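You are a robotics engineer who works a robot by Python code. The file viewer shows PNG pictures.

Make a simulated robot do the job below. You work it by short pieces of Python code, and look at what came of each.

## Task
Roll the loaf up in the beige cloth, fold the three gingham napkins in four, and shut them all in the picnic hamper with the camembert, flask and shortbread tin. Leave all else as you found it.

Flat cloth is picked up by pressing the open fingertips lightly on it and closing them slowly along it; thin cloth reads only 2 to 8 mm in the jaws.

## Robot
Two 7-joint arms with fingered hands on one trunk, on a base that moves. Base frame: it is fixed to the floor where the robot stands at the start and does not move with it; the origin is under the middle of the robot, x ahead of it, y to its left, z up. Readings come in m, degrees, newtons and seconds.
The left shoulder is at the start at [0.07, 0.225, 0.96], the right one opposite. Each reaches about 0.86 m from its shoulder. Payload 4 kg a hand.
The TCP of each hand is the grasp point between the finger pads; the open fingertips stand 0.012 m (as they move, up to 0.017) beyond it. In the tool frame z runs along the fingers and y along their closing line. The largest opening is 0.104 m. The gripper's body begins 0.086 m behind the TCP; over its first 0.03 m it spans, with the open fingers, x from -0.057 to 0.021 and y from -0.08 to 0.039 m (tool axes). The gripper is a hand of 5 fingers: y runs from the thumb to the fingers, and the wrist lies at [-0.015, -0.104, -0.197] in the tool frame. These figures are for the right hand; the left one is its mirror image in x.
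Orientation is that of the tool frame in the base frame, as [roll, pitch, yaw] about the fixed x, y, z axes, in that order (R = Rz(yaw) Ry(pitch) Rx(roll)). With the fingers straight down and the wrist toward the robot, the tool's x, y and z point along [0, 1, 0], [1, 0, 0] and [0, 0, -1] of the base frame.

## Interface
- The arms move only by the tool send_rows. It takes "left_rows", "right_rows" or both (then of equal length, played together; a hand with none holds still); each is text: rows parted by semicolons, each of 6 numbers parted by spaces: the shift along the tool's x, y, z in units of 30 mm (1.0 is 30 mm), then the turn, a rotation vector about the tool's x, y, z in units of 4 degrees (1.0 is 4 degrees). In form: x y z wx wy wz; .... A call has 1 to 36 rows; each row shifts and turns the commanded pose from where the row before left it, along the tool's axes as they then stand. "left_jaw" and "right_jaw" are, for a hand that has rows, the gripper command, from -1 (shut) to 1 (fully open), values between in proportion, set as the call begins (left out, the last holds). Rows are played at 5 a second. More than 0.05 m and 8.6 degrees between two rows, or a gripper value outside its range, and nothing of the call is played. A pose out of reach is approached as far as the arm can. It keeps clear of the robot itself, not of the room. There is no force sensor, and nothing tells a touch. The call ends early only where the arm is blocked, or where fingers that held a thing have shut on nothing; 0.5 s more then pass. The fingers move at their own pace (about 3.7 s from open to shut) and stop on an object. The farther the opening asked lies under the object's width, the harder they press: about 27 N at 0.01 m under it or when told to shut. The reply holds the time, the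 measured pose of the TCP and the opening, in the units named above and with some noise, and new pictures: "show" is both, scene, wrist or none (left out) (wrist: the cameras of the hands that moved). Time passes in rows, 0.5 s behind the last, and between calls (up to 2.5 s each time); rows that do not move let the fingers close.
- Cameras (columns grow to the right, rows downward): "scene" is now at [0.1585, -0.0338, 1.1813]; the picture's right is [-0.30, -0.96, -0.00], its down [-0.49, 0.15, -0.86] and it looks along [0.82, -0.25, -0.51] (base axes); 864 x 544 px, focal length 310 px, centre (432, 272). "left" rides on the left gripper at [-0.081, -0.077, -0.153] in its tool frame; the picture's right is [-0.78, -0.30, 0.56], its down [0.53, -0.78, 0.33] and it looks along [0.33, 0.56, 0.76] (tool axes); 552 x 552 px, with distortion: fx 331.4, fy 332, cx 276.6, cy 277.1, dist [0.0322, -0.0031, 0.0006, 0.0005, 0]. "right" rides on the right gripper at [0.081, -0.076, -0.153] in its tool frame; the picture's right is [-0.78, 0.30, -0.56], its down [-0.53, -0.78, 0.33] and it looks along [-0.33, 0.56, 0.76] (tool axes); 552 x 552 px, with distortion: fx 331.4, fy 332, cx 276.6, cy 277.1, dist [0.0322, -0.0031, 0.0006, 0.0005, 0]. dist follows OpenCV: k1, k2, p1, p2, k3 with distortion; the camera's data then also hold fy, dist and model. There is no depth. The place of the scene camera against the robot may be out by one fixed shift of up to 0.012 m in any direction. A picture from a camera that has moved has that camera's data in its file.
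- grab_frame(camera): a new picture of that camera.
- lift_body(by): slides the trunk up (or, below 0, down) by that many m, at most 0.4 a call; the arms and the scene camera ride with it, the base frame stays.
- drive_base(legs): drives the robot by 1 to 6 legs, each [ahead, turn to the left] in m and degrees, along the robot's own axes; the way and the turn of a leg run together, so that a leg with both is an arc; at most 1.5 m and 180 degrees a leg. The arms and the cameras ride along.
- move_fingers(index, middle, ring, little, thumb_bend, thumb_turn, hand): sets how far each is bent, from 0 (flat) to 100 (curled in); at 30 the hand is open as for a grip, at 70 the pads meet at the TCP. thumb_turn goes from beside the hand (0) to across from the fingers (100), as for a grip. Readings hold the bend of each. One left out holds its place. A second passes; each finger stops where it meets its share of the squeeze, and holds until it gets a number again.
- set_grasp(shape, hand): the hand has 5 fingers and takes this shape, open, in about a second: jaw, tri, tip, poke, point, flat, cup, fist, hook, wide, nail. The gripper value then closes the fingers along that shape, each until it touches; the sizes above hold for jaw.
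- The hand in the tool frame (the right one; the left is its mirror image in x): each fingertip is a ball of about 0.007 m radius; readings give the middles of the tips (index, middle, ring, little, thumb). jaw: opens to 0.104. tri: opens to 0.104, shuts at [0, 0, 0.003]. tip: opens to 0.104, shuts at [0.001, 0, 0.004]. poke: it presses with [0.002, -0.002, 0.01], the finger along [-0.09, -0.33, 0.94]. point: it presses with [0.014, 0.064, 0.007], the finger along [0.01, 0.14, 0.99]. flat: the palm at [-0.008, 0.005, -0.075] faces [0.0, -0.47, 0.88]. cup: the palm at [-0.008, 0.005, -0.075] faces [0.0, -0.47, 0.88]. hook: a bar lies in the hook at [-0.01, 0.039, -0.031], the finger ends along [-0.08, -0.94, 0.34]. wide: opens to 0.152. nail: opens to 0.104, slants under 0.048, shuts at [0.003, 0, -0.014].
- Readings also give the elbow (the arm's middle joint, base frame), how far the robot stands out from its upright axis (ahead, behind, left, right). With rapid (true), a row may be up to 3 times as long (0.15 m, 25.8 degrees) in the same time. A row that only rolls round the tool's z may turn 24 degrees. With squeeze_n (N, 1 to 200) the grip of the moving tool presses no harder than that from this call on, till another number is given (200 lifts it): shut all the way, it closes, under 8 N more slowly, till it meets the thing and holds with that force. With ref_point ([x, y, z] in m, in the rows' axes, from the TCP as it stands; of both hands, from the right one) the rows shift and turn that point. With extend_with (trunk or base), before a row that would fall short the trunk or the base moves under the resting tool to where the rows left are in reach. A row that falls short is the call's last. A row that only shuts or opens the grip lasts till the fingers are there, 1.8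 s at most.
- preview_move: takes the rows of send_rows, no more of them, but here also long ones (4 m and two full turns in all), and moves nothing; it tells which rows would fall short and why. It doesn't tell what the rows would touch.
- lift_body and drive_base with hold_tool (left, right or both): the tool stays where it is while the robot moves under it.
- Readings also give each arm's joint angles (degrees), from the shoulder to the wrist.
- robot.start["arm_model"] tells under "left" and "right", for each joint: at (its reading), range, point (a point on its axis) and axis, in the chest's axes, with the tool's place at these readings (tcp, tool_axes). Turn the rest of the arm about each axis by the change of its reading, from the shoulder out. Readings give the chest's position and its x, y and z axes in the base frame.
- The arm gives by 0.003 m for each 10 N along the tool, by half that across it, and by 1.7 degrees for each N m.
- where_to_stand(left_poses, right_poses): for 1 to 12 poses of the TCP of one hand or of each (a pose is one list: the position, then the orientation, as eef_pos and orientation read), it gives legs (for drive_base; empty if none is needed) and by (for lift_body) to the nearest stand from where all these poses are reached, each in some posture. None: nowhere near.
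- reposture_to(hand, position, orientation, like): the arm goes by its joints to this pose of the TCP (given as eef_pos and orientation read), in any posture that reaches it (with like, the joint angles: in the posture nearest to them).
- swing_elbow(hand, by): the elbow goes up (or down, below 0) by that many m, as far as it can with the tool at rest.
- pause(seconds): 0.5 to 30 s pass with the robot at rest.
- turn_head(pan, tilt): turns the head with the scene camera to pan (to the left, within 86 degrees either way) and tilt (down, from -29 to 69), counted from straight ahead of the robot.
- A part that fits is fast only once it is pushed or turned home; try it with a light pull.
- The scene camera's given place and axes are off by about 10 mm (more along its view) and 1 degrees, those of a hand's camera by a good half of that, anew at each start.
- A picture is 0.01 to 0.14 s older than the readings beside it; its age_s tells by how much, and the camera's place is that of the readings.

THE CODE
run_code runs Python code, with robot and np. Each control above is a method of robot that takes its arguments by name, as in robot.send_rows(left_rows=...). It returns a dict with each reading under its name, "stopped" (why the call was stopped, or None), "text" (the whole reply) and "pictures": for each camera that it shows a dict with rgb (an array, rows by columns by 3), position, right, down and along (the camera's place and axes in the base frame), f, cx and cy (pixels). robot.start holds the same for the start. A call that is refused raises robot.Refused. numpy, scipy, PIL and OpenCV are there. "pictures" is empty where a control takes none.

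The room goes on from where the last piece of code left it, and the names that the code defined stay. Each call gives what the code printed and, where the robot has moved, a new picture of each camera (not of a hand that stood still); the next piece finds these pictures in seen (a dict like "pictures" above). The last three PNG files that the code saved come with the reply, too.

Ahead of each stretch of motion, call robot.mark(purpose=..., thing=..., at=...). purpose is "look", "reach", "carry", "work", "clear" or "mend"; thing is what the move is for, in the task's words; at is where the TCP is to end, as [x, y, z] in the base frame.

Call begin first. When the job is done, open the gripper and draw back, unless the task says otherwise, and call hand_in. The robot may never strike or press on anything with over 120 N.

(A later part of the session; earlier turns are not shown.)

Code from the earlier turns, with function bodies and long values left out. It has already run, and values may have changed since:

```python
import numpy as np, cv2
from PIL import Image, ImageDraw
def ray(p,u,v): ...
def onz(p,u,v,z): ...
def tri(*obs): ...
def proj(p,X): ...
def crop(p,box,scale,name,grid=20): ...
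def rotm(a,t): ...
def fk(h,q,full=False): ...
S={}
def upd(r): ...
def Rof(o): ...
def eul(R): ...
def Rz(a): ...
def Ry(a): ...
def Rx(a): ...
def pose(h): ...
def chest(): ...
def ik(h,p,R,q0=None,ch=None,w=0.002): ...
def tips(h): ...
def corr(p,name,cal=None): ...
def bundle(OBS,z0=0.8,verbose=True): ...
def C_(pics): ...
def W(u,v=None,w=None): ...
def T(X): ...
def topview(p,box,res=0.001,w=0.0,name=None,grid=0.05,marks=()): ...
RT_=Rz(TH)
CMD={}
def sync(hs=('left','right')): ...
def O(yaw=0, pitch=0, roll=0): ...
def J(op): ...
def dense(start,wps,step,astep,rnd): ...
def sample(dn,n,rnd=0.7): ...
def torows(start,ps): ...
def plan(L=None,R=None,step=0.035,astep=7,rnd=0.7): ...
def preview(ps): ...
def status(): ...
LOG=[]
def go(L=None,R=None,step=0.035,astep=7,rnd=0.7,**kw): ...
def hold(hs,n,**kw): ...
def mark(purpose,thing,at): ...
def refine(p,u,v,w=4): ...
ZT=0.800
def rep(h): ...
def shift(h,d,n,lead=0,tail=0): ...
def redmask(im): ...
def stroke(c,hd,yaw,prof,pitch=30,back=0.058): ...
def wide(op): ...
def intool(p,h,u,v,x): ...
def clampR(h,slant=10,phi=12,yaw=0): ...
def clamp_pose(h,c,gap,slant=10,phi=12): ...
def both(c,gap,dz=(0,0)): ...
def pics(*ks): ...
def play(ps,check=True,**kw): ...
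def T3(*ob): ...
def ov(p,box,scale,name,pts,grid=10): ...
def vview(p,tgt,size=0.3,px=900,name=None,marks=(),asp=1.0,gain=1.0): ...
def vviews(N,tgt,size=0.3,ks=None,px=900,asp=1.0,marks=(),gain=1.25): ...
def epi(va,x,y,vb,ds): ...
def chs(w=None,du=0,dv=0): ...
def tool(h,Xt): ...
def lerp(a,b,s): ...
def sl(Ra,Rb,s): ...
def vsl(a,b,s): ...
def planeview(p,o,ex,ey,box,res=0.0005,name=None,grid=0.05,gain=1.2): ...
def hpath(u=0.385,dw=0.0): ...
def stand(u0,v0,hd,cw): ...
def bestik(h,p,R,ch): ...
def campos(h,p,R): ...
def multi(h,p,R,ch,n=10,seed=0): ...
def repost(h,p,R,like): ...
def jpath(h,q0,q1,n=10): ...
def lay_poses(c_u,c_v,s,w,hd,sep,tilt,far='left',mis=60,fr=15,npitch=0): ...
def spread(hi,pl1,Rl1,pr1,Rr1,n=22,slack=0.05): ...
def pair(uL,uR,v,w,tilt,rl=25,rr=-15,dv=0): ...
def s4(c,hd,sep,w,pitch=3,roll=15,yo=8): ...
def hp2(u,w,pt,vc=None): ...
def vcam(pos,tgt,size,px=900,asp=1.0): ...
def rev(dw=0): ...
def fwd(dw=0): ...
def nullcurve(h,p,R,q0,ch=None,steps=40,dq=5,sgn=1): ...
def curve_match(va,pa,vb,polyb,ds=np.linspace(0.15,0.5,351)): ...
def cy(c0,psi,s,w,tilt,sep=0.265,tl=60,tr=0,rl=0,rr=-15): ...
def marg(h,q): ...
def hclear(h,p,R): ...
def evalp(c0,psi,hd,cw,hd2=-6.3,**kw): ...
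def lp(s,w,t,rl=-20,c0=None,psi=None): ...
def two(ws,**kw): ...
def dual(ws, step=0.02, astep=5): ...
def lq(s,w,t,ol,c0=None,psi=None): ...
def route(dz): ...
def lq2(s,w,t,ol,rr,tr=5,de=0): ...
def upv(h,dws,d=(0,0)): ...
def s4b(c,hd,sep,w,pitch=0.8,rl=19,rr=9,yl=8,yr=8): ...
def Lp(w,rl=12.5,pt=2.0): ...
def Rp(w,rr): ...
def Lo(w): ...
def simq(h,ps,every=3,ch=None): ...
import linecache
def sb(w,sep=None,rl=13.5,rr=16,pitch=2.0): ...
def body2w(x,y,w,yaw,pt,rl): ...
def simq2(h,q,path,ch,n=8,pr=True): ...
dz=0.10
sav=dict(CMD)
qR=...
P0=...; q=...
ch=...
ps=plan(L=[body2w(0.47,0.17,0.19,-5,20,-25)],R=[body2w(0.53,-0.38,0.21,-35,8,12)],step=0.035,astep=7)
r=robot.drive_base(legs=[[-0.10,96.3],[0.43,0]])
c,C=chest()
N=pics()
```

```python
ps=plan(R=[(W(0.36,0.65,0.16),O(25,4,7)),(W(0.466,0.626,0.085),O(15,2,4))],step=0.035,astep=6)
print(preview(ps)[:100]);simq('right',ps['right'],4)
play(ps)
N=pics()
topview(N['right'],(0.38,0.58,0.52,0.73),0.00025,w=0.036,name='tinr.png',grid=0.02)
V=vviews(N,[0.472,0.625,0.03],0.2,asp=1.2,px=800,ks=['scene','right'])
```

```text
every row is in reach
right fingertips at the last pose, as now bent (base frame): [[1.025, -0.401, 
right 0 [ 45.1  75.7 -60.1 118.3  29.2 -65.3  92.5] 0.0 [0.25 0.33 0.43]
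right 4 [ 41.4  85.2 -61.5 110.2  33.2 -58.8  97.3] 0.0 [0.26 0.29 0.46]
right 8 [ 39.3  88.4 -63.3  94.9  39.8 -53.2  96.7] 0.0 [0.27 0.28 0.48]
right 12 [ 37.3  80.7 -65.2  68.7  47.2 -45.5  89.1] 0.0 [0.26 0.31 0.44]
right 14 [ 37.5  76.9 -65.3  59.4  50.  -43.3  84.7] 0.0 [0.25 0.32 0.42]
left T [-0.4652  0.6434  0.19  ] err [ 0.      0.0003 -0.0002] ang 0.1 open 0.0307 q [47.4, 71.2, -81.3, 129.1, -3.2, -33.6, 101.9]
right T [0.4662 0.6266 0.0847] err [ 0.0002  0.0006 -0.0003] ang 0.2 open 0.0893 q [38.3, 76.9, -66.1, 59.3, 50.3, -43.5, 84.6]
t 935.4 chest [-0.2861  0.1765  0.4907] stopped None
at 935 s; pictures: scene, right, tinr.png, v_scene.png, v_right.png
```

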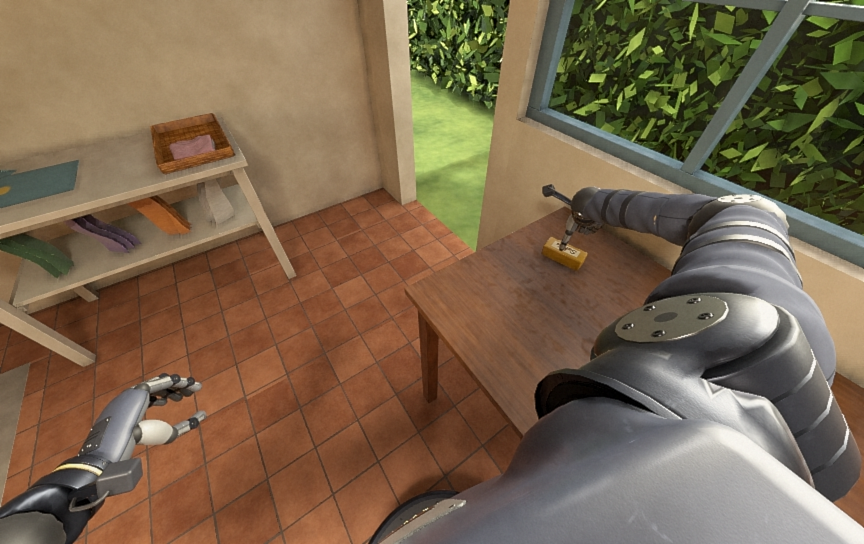

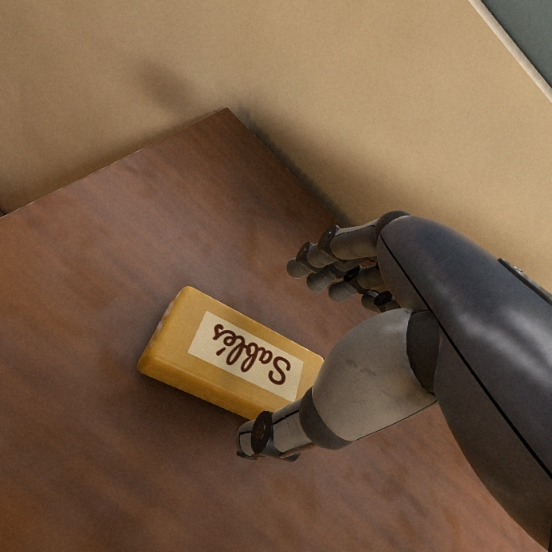

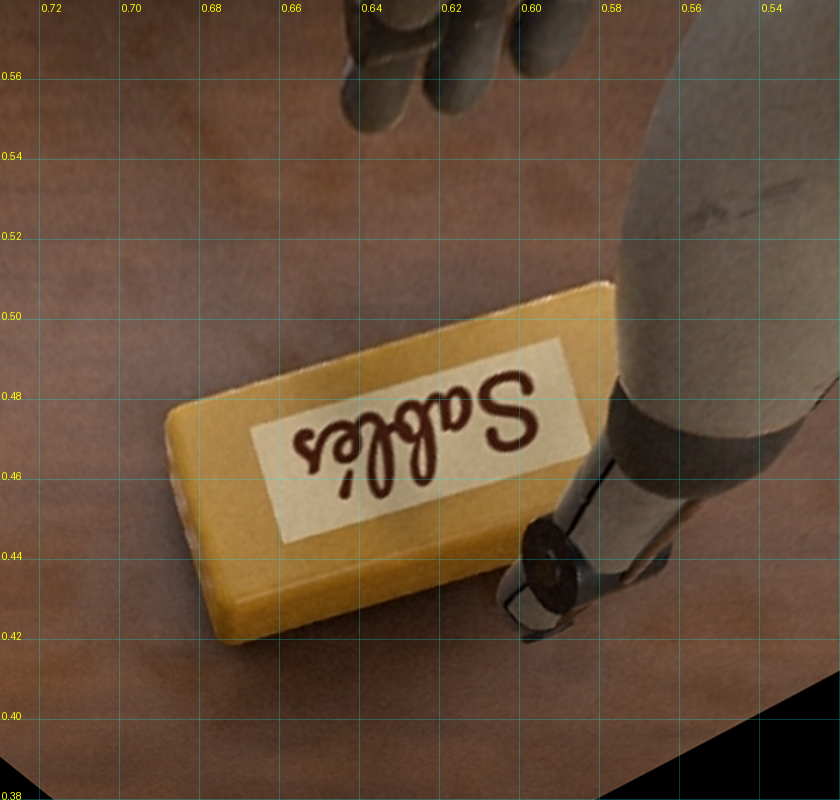

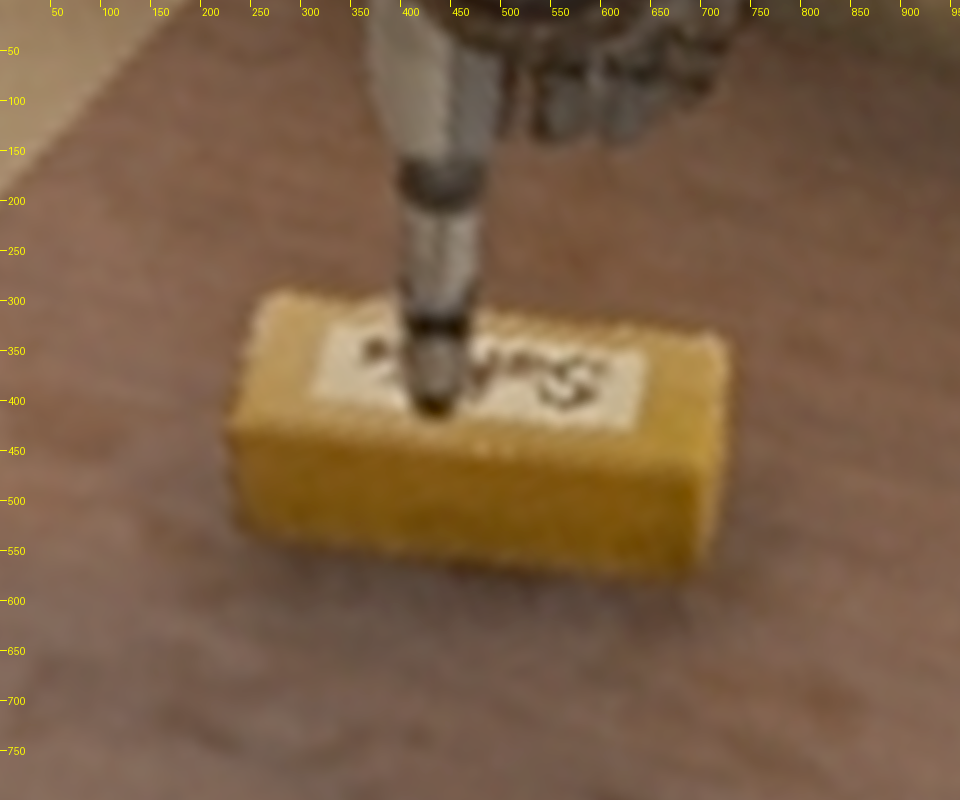

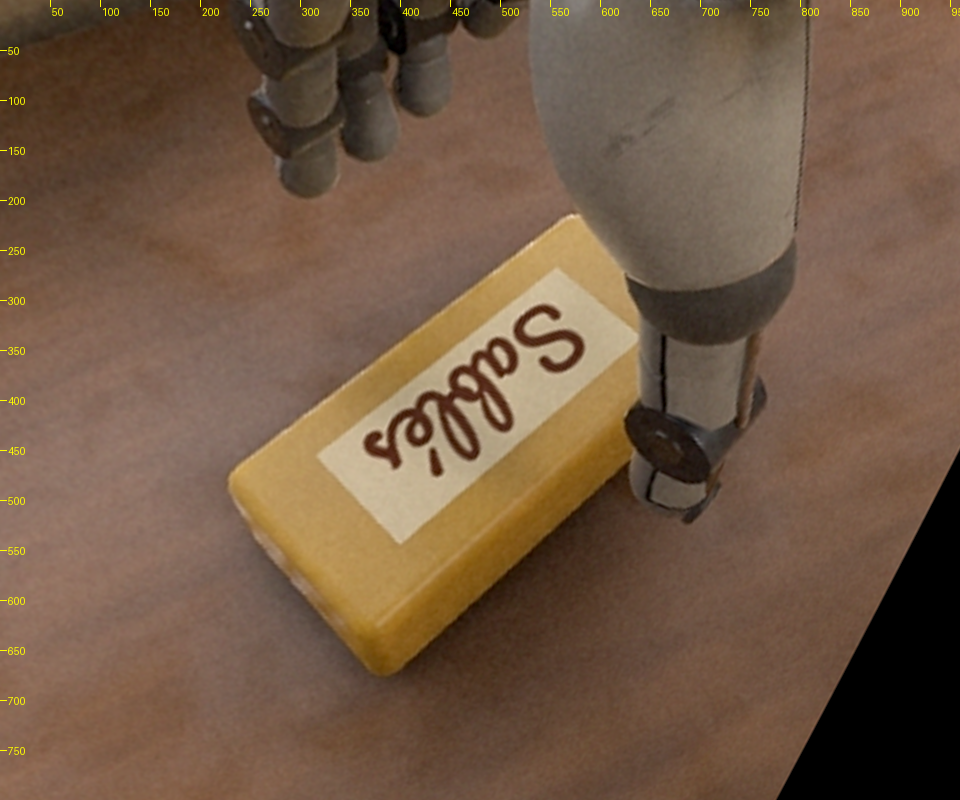

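```python
sc,ri=V['scene'],V['right']
A_=T3((sc,330,325),(ri,317,456));B_=T3((sc,312,397),(ri,400,544));C_2=T3((sc,648,352),(ri,557,267))
print(A_,B_,C_2,'centre',(B_[0]+C_2[0])/2,'yaw',np.degrees(np.arctan2(*(A_[0]-C_2[0])[[1,0]]))-90)
for w in (0.032,0.036,0.04):
    print(w,[T(onz(ri,x,y,ZT+w)).round(4) for x,y in [(400,544),(557,267),(378,622)]])
print('foot',T(onz(ri,388,676,ZT+0.002)).round(4))
```

```text
(array([0.4715, 0.6672, 0.0394]), [0.0006, 0.0006]) (array([0.4437, 0.6585, 0.0396]), [0.0012, 0.0012]) (array([0.4954, 0.5907, 0.0389]), [0.0014, 0.0014]) centre [0.4696 0.6246 0.0393] yaw 17.349759970879333
0.032 [array([0.4456, 0.6587, 0.032 ]), array([0.4983, 0.5886, 0.032 ]), array([0.4313, 0.6704, 0.032 ])]
0.036 [array([0.4441, 0.659 , 0.036 ]), array([0.4958, 0.5904, 0.036 ]), array([0.4301, 0.6705, 0.036 ])]
0.04 [array([0.4426, 0.6594, 0.04  ]), array([0.4932, 0.5921, 0.04  ]), array([0.4289, 0.6706, 0.04  ])]
foot [0.4271 0.6727 0.002 ]
at 935 s; pictures: none, as the robot has not moved
```

```python
Rg=O(16,0,3);pg=W(0.4685,0.6275,0.0245)
ps=plan(R=[(pg+[0,0,0.025],Rg,0.018),(pg,Rg,0.012)],rnd=0.4)
play(ps,jr=0.078,quiet=True)
hold(['right'],7,jr=0.0,sq=24)
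print(T(tips('right')).round(4))
mark('carry','shortbread tin',W(0.415,-0.558,0.031))
play({'right':upv('right',[0.004,0.012,0.025,0.04,0.055])})
N=pics();V=vviews(N,[0.47,0.625,0.07],0.2,asp=1.2,px=800,ks=['scene','right'])
```

```text
left T [-0.4652  0.6434  0.1901] err [ 0.      0.0003 -0.0001] ang 0.0 open 0.0307 q [47.4, 71.2, -81.3, 129.1, -3.2, -33.6, 101.9]
right T [0.4686 0.6284 0.0243] err [ 0.0001  0.0009 -0.0002] ang 0.1 open 0.0429 q [36.7, 67.3, -65.8, 44.3, 54.1, -37.0, 76.5]
t 940.2 chest [-0.286   0.1764  0.4907] stopped None
[[0.4949 0.6422 0.0208]
 [0.4993 0.625  0.0203]
 [0.5032 0.609  0.0215]
 [0.507  0.594  0.0342]
 [0.4345 0.6192 0.0204]]
left T [-0.4651  0.6435  0.1901] err [ 0.0001  0.0004 -0.0001] ang 0.0 open 0.0307 q [47.4, 71.2, -81.3, 129.1, -3.2, -33.6, 101.9]
right T [0.4685 0.6279 0.0796] err [-0.      0.0004  0.0001] ang 0.1 open 0.0426 q [37.9, 75.2, -63.9, 55.7, 53.7, -43.5, 78.0]
t 941.7 chest [-0.2857  0.1765  0.4907] stopped None
at 942 s; pictures: scene, right, v_scene.png, v_right.png
```

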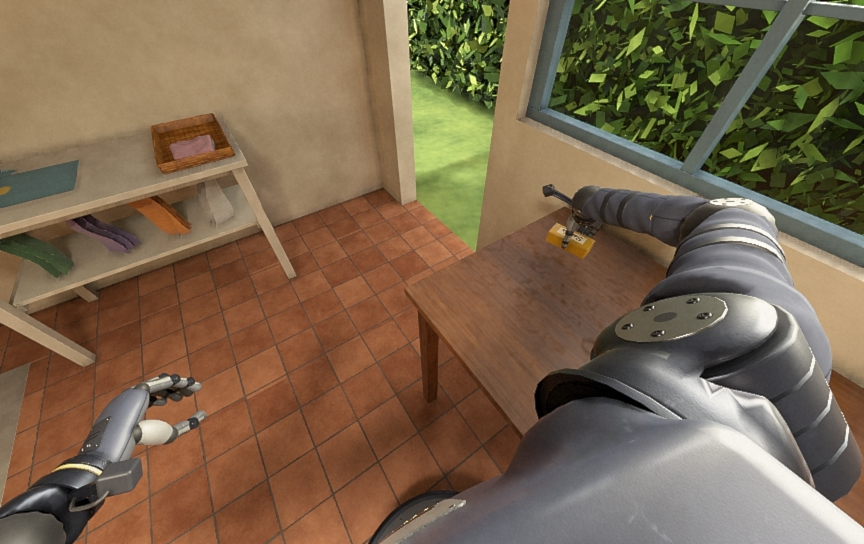

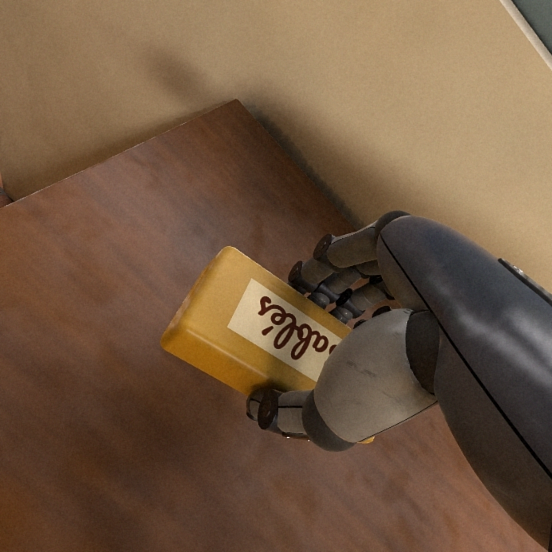

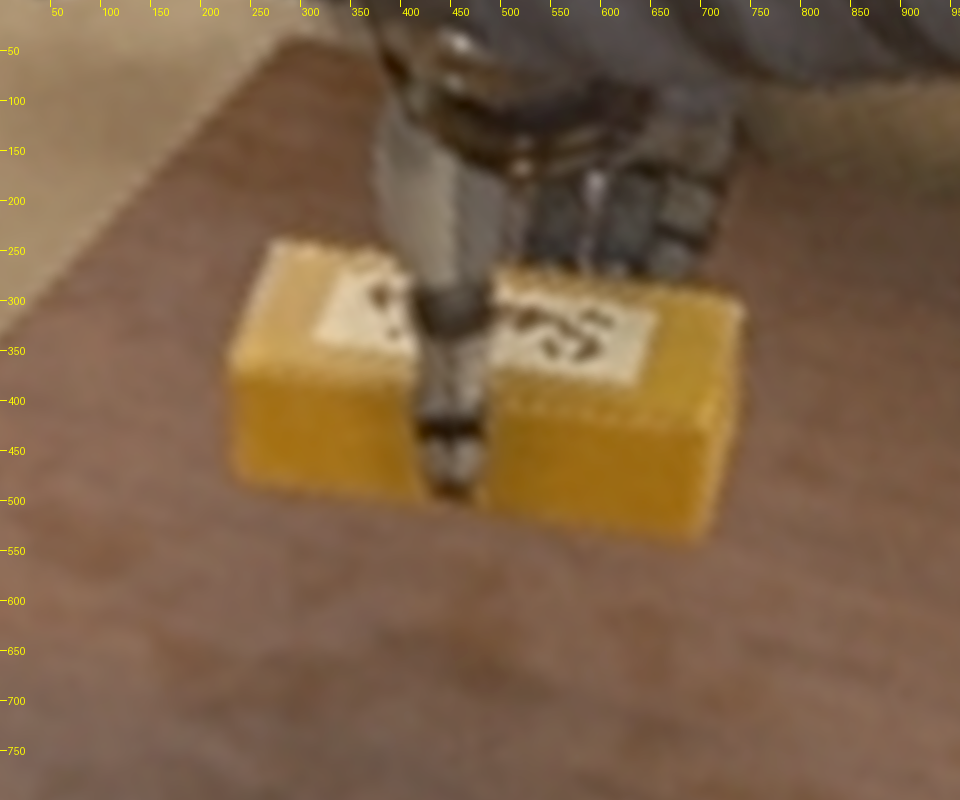

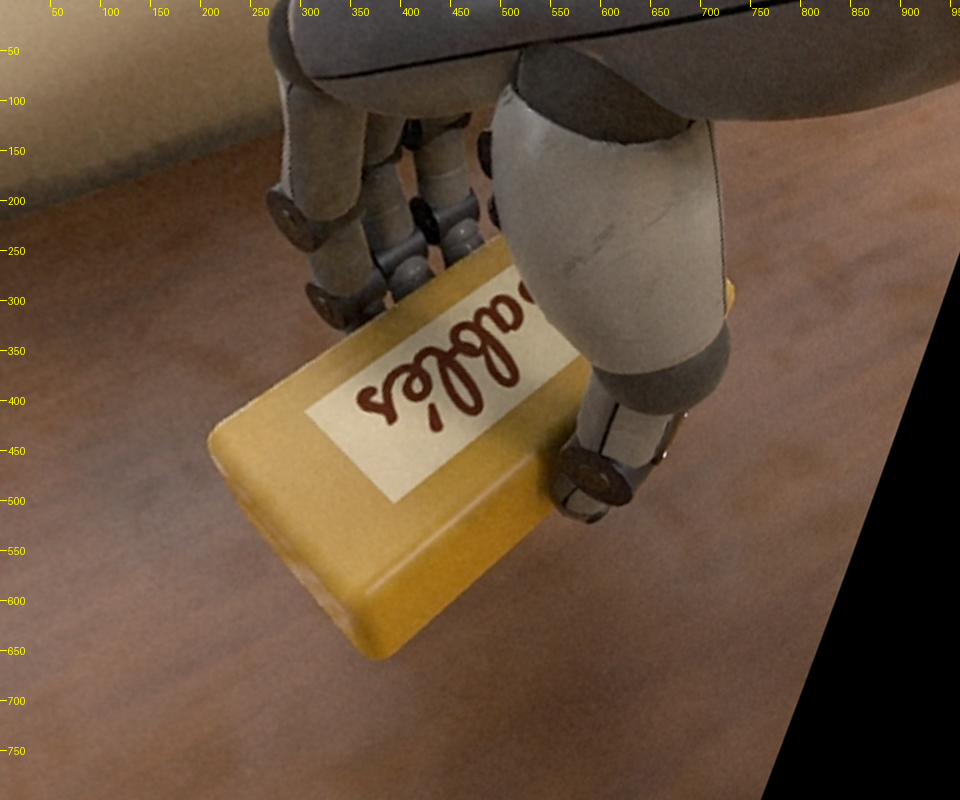

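```python
ps=plan(R=[(W(0.40,0.65,0.16),O(50,0,4)),body2w(0.545,-0.39,0.21,60,0,4)],step=0.035,astep=7.5)
print(len(ps['right']),preview(ps)[:100]);simq('right',ps['right'],4)
play(ps)
r=robot.drive_base(legs=[[-0.566,0],[0.108,-77]]);upd(r);sync();status()
c,C=chest();print('heading',np.degrees(np.arctan2(*(C[:,0]@RT_)[[1,0]])))
N=pics()
topview(N['scene'],(0.25,0.68,-0.78,-0.2),0.0006,w=0.116,name='top.png')
topview(N['right'],(0.27,0.65,-0.76,-0.30),0.0005,w=0.008,name='topr.png');None
```

```text
21 every row is in reach
right fingertips at the last pose, as now bent (base frame): [[0.569, -0.351, 
right 0 [ 37.8  75.9 -63.9  56.7  54.3 -43.   77.1] 0.0 [0.25 0.32 0.42]
right 4 [ 38.1  87.4 -63.2  73.4  67.6 -34.3  51.1] 0.0 [0.27 0.28 0.47]
right 8 [ 39.5  89.6 -61.6  81.1  88.9 -31.   13.3] 0.0 [0.27 0.28 0.48]
right 12 [ 42.6  85.1 -57.9  83.1 105.4 -40.  -21.5] 0.0 [0.26 0.3  0.46]
right 16 [ 49.   74.7 -54.7  80.5 108.9 -57.3 -44. ] 0.0 [0.25 0.34 0.43]
right 20 [ 55.9  64.1 -55.1  75.8 108.2 -71.3 -57. ] 0.0 [0.22 0.39 0.41]
STOPPED stopped in row 6 (right hand): the held thing left the tool; the commanded pose is now the measured one
left T [-0.4654  0.6431  0.19  ] err [-0.0002  0.     -0.0002] ang 0.0 open 0.0307 q [47.4, 71.2, -81.3, 129.1, -3.2, -33.6, 101.9]
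right T [0.4101 0.6473 0.1474] err [0. 0. 0.] ang 0.0 open 0.013 q [37.3, 87.2, -62.2, 73.4, 67.2, -34.5, 51.0]
t 943.1 chest [-0.2864  0.1761  0.4907] stopped stopped in row 6 (right hand): the held thing left the tool; the commanded pose is now the measured one
Traceback (most recent call last):
  File "code331", line 3, in <module>
    play(ps)
    ~~~~^^^^
  File "code98", line 9, in play
    r=_play(ps,**kw)
  File "code14", line 67, in play
    print('STOPPED',r['stopped']);sync(ps.keys());status();raise RuntimeError('stopped')
                                                           ^^^^^^^^^^^^^^^^^^^^^^^^^^^^^
RuntimeError: stopped
at 943 s; pictures: scene, right
```

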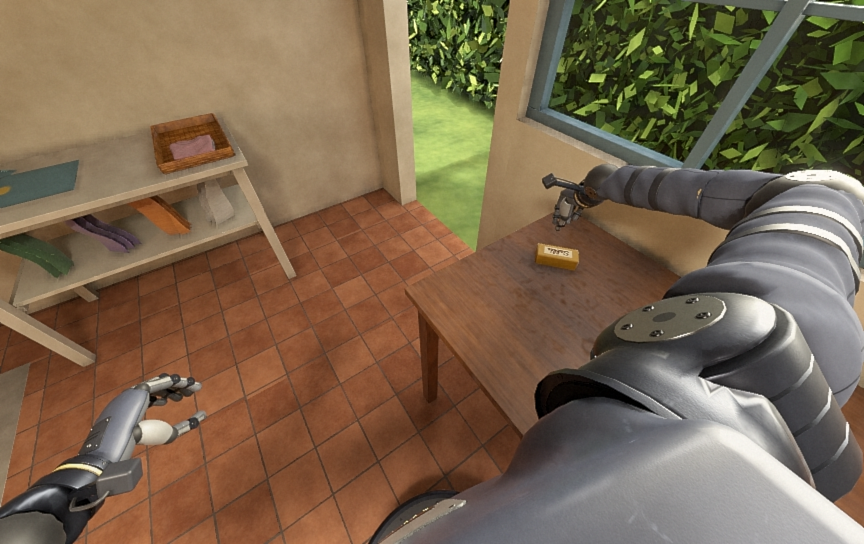

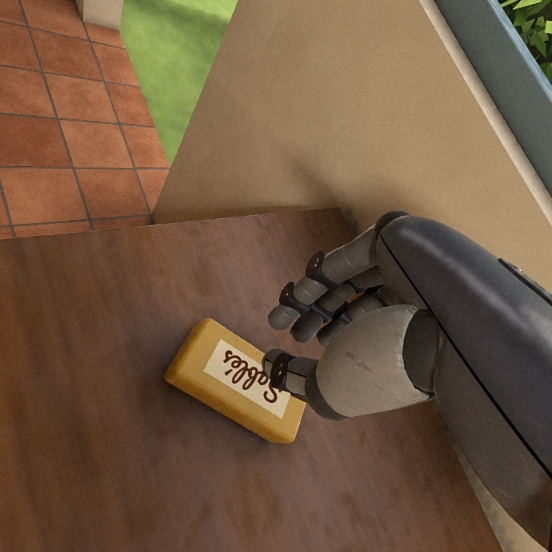

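```python
sc,ri=V['scene'],V['right']
pt=W(0.4685,0.6279,0.0796)
for a,b in [((345,272),(305,411)),((318,338),(393,502)),((238,480),(378,660)),((275,243),(210,440))]:
    X,e=tri((sc,)+a,(ri,)+b);print(T(X).round(4),(Rg.T@(X-pt)).round(4),e)
for t in LOG[-4:]:
    print([l for l in t.split('\n') if l.startswith(('time','right_opening','right_bend','right_fingertips','stopped'))])
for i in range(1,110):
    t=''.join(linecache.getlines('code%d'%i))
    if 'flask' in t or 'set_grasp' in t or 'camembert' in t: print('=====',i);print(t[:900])
```

```text
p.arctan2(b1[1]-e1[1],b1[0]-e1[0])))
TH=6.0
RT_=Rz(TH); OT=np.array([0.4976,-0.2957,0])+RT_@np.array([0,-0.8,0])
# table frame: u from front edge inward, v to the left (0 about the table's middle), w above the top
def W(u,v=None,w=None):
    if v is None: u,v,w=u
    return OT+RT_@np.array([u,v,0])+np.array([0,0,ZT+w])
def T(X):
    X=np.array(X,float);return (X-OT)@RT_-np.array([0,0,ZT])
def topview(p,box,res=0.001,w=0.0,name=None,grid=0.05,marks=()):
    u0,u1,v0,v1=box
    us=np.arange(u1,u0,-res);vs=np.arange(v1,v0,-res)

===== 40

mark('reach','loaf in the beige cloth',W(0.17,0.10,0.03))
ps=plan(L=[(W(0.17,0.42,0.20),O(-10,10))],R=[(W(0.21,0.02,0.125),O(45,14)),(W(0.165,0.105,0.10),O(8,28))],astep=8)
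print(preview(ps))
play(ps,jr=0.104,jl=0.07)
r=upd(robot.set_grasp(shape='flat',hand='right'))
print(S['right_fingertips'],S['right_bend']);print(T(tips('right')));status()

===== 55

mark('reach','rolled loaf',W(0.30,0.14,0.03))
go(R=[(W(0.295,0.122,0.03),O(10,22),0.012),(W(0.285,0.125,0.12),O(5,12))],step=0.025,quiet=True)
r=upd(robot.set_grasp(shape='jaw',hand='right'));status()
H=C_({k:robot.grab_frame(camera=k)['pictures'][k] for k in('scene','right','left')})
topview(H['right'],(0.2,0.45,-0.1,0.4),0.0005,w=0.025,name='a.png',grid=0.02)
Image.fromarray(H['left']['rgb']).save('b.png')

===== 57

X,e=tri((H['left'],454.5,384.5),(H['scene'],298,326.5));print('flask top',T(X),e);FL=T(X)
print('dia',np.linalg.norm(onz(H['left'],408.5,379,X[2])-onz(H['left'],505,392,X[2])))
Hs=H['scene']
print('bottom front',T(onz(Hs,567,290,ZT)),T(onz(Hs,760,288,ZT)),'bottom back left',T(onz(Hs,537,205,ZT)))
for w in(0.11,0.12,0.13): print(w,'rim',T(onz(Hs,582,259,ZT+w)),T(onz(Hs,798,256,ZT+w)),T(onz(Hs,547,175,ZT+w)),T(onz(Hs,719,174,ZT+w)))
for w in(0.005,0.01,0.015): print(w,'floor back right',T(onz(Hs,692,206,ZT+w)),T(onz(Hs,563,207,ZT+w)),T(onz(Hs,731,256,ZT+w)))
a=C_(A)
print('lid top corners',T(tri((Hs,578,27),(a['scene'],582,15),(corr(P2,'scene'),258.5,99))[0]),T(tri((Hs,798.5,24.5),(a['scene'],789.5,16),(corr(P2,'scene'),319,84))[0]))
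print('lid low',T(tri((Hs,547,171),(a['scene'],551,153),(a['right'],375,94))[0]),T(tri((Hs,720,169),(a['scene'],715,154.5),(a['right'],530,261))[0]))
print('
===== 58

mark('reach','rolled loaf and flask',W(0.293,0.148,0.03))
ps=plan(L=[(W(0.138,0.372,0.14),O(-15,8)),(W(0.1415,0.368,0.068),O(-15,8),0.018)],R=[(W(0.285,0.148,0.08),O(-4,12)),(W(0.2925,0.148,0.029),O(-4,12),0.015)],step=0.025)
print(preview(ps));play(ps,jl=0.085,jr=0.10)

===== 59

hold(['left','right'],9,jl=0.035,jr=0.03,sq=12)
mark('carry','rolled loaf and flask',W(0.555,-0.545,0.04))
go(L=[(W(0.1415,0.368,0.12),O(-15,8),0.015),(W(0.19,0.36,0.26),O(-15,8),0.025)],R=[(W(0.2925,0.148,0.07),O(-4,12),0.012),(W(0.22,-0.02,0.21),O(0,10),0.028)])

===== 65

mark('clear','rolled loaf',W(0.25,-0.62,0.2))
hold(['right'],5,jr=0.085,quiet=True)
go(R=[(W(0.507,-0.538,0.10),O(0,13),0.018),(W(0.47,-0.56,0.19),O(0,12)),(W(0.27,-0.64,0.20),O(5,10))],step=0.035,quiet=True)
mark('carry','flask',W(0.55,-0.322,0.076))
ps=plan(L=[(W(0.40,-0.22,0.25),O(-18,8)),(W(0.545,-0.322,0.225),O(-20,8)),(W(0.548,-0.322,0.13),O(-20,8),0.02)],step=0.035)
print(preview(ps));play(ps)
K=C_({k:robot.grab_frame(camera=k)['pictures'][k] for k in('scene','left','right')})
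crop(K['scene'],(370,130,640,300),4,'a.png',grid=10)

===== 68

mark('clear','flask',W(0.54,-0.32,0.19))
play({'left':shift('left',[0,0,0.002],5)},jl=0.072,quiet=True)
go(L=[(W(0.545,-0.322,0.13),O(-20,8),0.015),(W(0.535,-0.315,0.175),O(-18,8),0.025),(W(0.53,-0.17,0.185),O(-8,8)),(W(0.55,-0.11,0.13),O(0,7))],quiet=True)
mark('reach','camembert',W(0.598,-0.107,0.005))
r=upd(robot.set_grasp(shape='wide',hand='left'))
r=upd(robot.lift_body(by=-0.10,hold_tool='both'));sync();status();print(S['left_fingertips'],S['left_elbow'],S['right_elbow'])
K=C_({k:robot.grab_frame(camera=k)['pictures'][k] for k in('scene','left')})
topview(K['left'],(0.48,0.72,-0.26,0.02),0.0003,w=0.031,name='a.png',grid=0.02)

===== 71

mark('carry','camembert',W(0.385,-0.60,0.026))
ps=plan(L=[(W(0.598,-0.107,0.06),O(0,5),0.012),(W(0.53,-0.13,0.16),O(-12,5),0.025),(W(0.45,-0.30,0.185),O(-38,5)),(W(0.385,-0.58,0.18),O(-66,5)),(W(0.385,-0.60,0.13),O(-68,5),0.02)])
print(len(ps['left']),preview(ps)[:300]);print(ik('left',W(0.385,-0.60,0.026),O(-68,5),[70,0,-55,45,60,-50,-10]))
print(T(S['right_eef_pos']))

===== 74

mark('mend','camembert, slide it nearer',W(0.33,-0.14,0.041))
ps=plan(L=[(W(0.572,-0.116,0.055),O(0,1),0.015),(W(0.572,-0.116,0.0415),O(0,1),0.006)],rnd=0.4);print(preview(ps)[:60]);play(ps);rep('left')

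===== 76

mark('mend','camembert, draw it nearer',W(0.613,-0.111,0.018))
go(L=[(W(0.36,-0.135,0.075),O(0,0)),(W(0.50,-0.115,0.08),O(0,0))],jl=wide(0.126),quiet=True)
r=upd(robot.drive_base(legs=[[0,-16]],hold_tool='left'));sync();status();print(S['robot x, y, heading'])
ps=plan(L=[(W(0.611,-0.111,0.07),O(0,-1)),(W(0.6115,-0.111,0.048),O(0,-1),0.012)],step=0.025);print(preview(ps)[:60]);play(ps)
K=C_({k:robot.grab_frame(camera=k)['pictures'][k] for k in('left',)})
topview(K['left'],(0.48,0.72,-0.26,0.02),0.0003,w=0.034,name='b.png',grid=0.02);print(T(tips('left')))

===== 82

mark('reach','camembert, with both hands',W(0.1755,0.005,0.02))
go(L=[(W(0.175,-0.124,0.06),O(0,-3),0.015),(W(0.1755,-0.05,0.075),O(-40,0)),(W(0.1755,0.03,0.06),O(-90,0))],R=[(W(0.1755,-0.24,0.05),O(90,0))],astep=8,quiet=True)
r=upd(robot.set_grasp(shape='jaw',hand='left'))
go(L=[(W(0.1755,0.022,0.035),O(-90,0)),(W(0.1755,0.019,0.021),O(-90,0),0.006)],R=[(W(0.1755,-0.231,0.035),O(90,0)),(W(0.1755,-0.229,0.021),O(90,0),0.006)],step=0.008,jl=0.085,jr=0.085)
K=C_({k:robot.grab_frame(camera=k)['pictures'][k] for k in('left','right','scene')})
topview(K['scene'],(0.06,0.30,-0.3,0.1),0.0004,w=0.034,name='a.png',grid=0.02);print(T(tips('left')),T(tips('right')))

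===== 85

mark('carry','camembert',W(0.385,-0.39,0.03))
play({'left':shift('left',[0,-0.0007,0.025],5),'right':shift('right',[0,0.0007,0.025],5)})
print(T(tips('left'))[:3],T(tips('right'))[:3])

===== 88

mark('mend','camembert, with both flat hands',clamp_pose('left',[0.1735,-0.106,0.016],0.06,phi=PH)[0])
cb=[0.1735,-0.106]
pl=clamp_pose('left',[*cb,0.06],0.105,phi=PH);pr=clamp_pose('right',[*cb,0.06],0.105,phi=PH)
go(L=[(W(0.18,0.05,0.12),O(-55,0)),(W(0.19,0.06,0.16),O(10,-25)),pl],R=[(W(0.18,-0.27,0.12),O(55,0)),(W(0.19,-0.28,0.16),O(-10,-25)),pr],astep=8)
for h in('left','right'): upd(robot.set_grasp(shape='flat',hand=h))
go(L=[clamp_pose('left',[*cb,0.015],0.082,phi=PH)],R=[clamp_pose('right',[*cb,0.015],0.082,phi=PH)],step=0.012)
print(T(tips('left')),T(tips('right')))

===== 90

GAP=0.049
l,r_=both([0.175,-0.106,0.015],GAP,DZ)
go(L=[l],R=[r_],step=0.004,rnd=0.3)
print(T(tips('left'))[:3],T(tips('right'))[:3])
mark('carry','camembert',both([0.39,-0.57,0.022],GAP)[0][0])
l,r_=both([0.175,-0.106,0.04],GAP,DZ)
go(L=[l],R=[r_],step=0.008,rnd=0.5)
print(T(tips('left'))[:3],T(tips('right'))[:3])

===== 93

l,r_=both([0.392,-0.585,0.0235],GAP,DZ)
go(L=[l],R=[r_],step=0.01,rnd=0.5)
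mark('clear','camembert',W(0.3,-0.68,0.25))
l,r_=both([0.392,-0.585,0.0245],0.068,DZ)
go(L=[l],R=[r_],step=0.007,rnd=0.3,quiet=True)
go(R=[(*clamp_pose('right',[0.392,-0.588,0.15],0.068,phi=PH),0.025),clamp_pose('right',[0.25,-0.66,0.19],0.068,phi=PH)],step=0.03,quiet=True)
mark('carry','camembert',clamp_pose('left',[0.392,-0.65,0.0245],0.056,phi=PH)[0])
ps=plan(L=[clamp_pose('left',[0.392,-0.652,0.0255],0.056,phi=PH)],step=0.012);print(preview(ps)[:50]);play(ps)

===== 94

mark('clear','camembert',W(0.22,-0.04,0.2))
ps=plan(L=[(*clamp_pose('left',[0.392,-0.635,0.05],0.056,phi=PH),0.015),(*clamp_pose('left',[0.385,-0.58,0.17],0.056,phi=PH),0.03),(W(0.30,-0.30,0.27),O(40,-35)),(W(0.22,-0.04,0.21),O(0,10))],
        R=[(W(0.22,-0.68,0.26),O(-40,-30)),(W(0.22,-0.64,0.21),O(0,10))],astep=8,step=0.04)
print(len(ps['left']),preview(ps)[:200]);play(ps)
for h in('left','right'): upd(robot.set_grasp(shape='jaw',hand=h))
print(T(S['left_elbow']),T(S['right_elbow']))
at 943 s; pictures: none, as the robot has not moved
```

```python
for a,b in [((345,272),(305,411)),((318,338),(393,502)),((238,480),(378,660)),((275,243),(210,440))]:
    X,e=tri((sc,)+a,(ri,)+b);print(T(X).round(4),(Rg.T@(X-pt)).round(4),e)
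for t in LOG[-4:]:
    print([l for l in t.split('\n') if l.startswith(('time','right_opening','right_bend','right_fingertips','stopped'))])
Vold=V
N=pics()
topview(N['right'],(0.34,0.56,0.51,0.74),0.00025,w=0.038,name='tinr.png',grid=0.02)
V=vviews(N,[0.45,0.625,0.03],0.2,asp=1.2,px=800,ks=['scene','right'])
```

```text
[0.4741 0.6656 0.0929] [ 0.0354  0.0158 -0.0114] [0.0015, 0.0015]
[0.4449 0.6587 0.0943] [ 0.0368 -0.0142 -0.0128] [0.0019, 0.0019]
[0.4297 0.6737 0.0563] [ 0.0534 -0.0247  0.0261] [0.0011, 0.0011]
[0.4749 0.6856 0.0954] [ 0.0544  0.0221 -0.013 ] [0.0011, 0.0011]
['time: 937.1', 'right_opening: 0.0774', 'right_bend: [40.0, 40.0, 40.0, 41.0, 41.0, 99.0]', 'right_fingertips: [[0.0059, 0.0467, 0.0037], [-0.0112, 0.0455, 0.0039], [-0.027, 0.0465, 0.0009], [-0.0426, 0.0473, -0.0137], [-0.0004, -0.0455, 0.0034]]']
['time: 940.2', 'right_opening: 0.0429', 'right_bend: [53.0, 53.0, 54.0, 56.0, 55.0, 100.0]', 'right_fingertips: [[0.0058, 0.029, 0.0038], [-0.012, 0.0285, 0.0034], [-0.0283, 0.0279, 0.0013], [-0.0431, 0.0274, -0.0122], [0.0003, -0.0354, 0.0039]]']
['time: 941.7', 'right_opening: 0.0426', 'right_bend: [53.0, 54.0, 54.0, 56.0, 54.0, 100.0]', 'right_fingertips: [[0.0058, 0.029, 0.0038], [-0.012, 0.0285, 0.0034], [-0.0283, 0.0279, 0.0013], [-0.0433, 0.027, -0.0116], [0.0001, -0.0348, 0.0026]]']
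['time: 943.1', 'right_opening: 0.013', 'right_bend: [65.0, 65.0, 61.0, 62.0, 65.0, 100.0]', 'right_fingertips: [[0.006, 0.0133, 0.0044], [-0.0107, 0.0141, 0.0043], [-0.0275, 0.0189, 0.0004], [-0.0424, 0.0206, -0.0117], [0.0003, -0.0149, 0.0026]]', 'stopped in row 6 (right hand): the held thing left the tool; the commanded pose is now the measured one']
at 943 s; pictures: tinr.png, v_scene.png, v_right.png
```

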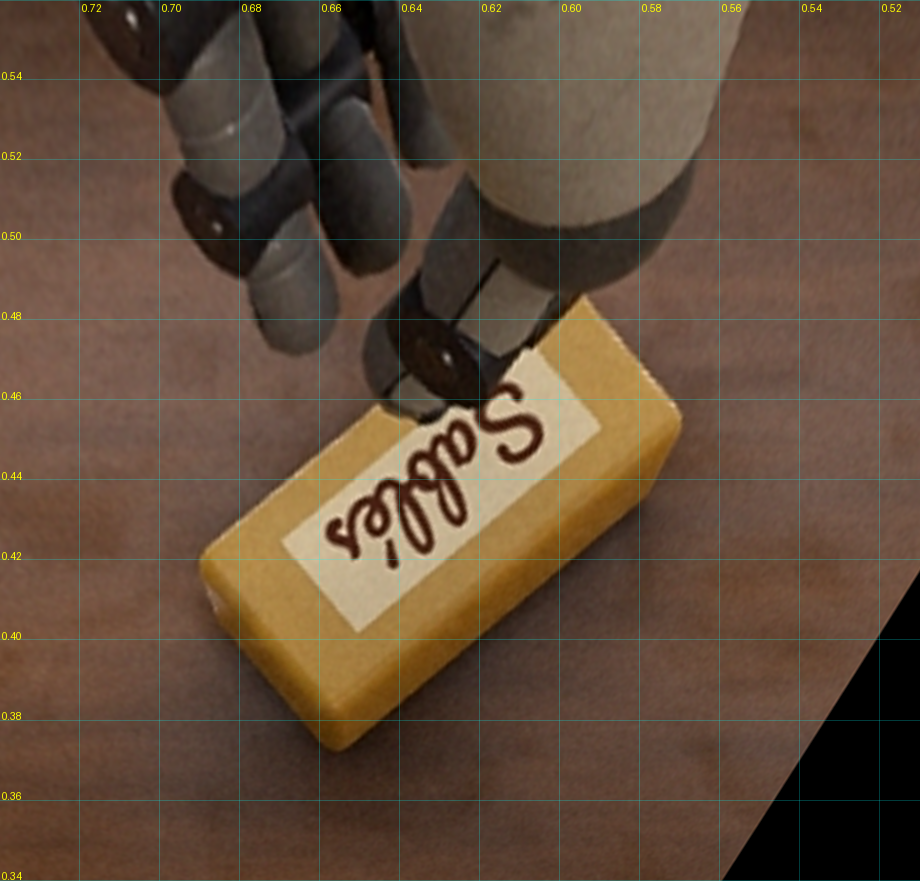

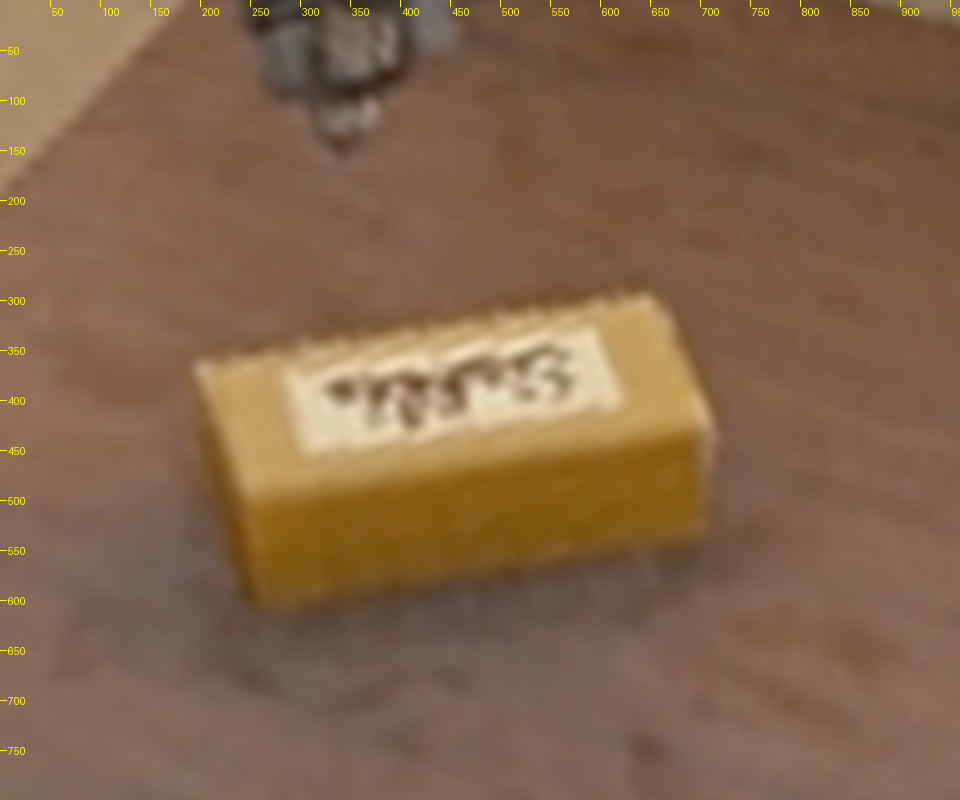

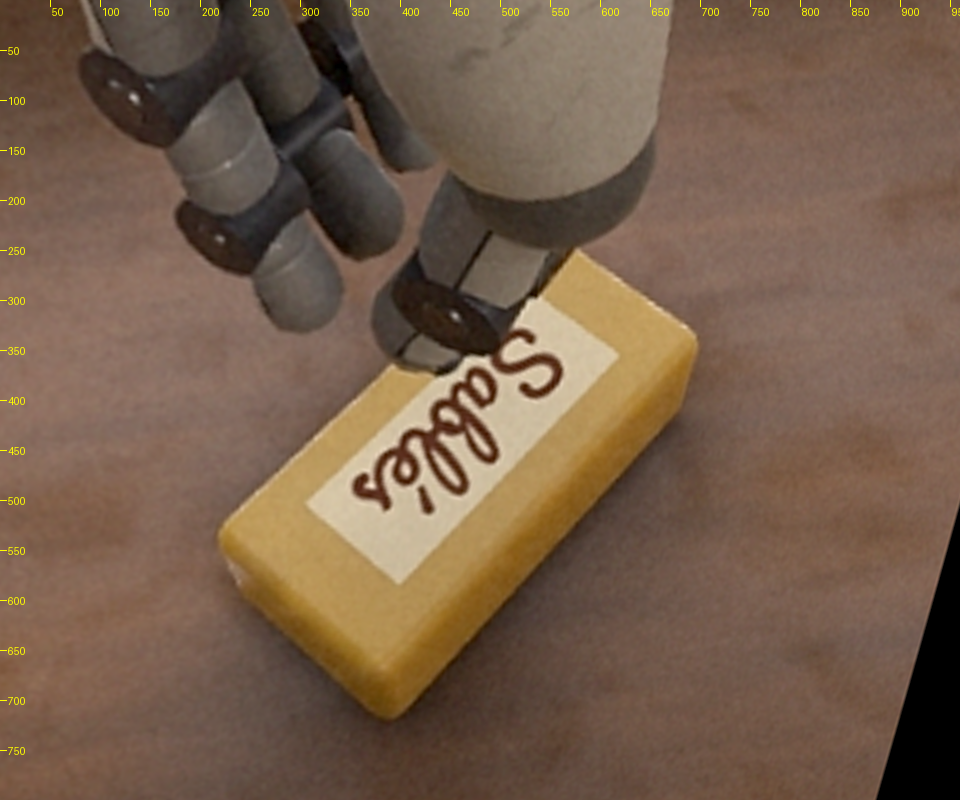

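```python
so,ro=Vold['scene'],Vold['right']
for nm,a,b in [('thumb ring',(450,305),(660,368)),('thumb IP',(450,425),(612,452)),('thumb tip',(452,472),(583,492))]:
    X,e=tri((so,)+a,(ro,)+b);print(nm,(Rg.T@(X-pt)).round(4),e)
def on_x(v,x,y,xt):
    d=np.array(v['along'])+(x-v['cx'])/v['f']*np.array(v['right'])+(y-v['cy'])/v['f']*np.array(v['down'])
    o=Rg.T@(v['position']-pt);d=Rg.T@d;s=(xt-o[0])/d[0];return (o+d*s).round(4)
print('thumb IP disc',on_x(ro,597,474,0.010),'thumb tip',on_x(ro,583,492,0.0),'ring',on_x(ro,660,368,0.0))
print('index DIP disc',on_x(ro,327,305,0.015),'PIP',on_x(ro,290,215,0.015))
im=Image.fromarray(ro['rgb'][150:600,250:750]).resize((1000,900),Image.LANCZOS);im.save('z.png')
sc,ri=V['scene'],V['right']
P=[T3((sc,)+a,(ri,)+b) for a,b in [((283,375),(306,503)),((307,455),(400,583)),((623,405),(618,355))]]
print(P,'centre',(P[0][0]+P[2][0])/2,'yaw',np.degrees(np.arctan2(*(P[1][0]-P[2][0])[[1,0]]))-90)
```

```text
thumb ring [ 0.0008 -0.0423 -0.0494] [0.0023, 0.0023]
thumb IP [-0.0016 -0.0383 -0.0127] [0.0002, 0.0002]
thumb tip [-0.0014 -0.0344  0.0061] [0.0014, 0.0014]
thumb IP disc [ 0.01   -0.042  -0.0215] thumb tip [ 0.     -0.0353  0.0061] ring [-0.     -0.0427 -0.0455]
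index DIP disc [ 0.015   0.0331 -0.0139] PIP [ 0.015   0.0414 -0.0354]
[(array([0.4247, 0.6684, 0.0406]), [0.0014, 0.0014]), (array([0.4025, 0.6496, 0.0391]), [0.0011, 0.0011]), (array([0.4548, 0.5891, 0.0372]), [0.0012, 0.0012])] centre [0.4397 0.6287 0.0389] yaw 40.842195051704664
at 943 s; pictures: z.png
```

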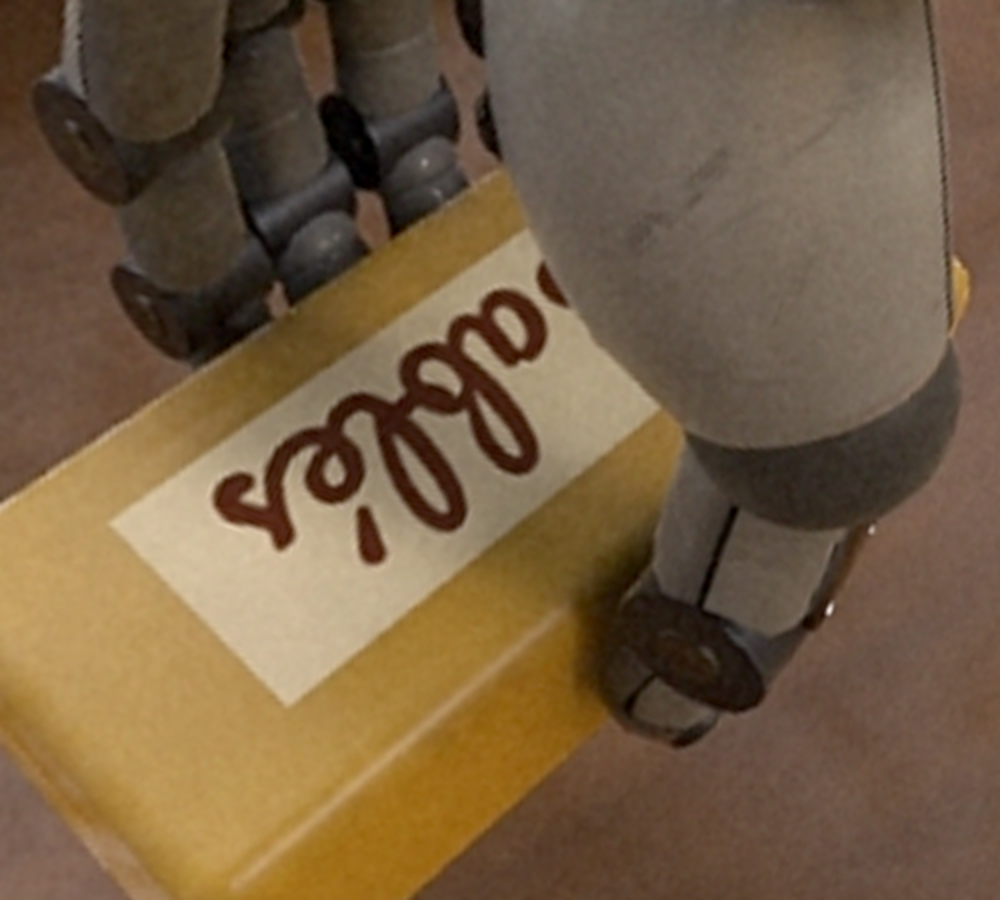

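```python
mark('mend','shortbread tin',W(0.4395,0.629,0.017))
r=robot.set_grasp(shape='tri',hand='right');upd(r)
print(S['right_fingertips'],S['right_bend'],S['right_opening'])
yaw=40;e_=np.array([-np.sin(np.radians(yaw)),np.cos(np.radians(yaw)),0]);n_=np.array([np.cos(np.radians(yaw)),np.sin(np.radians(yaw)),0])
Rg=O(yaw,0,0);pg=W(np.array([0.4392,0.6288,0.017])+0.002*e_+0.001*n_)
ps=plan(R=[(pg+[0,0,0.055],Rg,0.022)],rnd=0.5)
play(ps,jr=0.08)
print(S['right_fingertips'],S['right_bend'],S['right_opening'])
N=pics()
topview(N['right'],(0.34,0.56,0.51,0.74),0.00025,w=0.038,name='tinr.png',grid=0.02,marks=[tuple(x[:2]) for x in T(tips('right'))]);None
```

```text
[[0.0088, 0.054, 0.0052], [-0.0092, 0.0575, 0.0054], [-0.0248, -0.0081, -0.0529], [-0.0362, -0.0083, -0.0587], [0.0005, -0.0585, 0.0025]] [33.0, 32.0, 94.0, 95.0, 33.0, 99.0] 0.0986
left T [-0.465   0.6436  0.19  ] err [ 0.0002  0.0005 -0.0002] ang 0.0 open 0.0307 q [47.4, 71.2, -81.3, 129.1, -3.2, -33.6, 101.9]
right T [0.4387 0.6307 0.0714] err [ 0.     -0.0003 -0.0006] ang 0.4 open 0.0812 q [33.4, 78.8, -64.2, 61.3, 61.7, -30.6, 55.0]
t 945.7 chest [-0.2857  0.1766  0.4907] stopped None
[[0.0089, 0.0468, 0.0042], [-0.0087, 0.0471, 0.0044], [-0.0245, -0.0068, -0.0552], [-0.0358, -0.0092, -0.0616], [-0.0001, -0.048, 0.0026]] [39.0, 39.0, 95.0, 96.0, 39.0, 98.0] 0.0812
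at 946 s; pictures: scene, right, tinr.png
```

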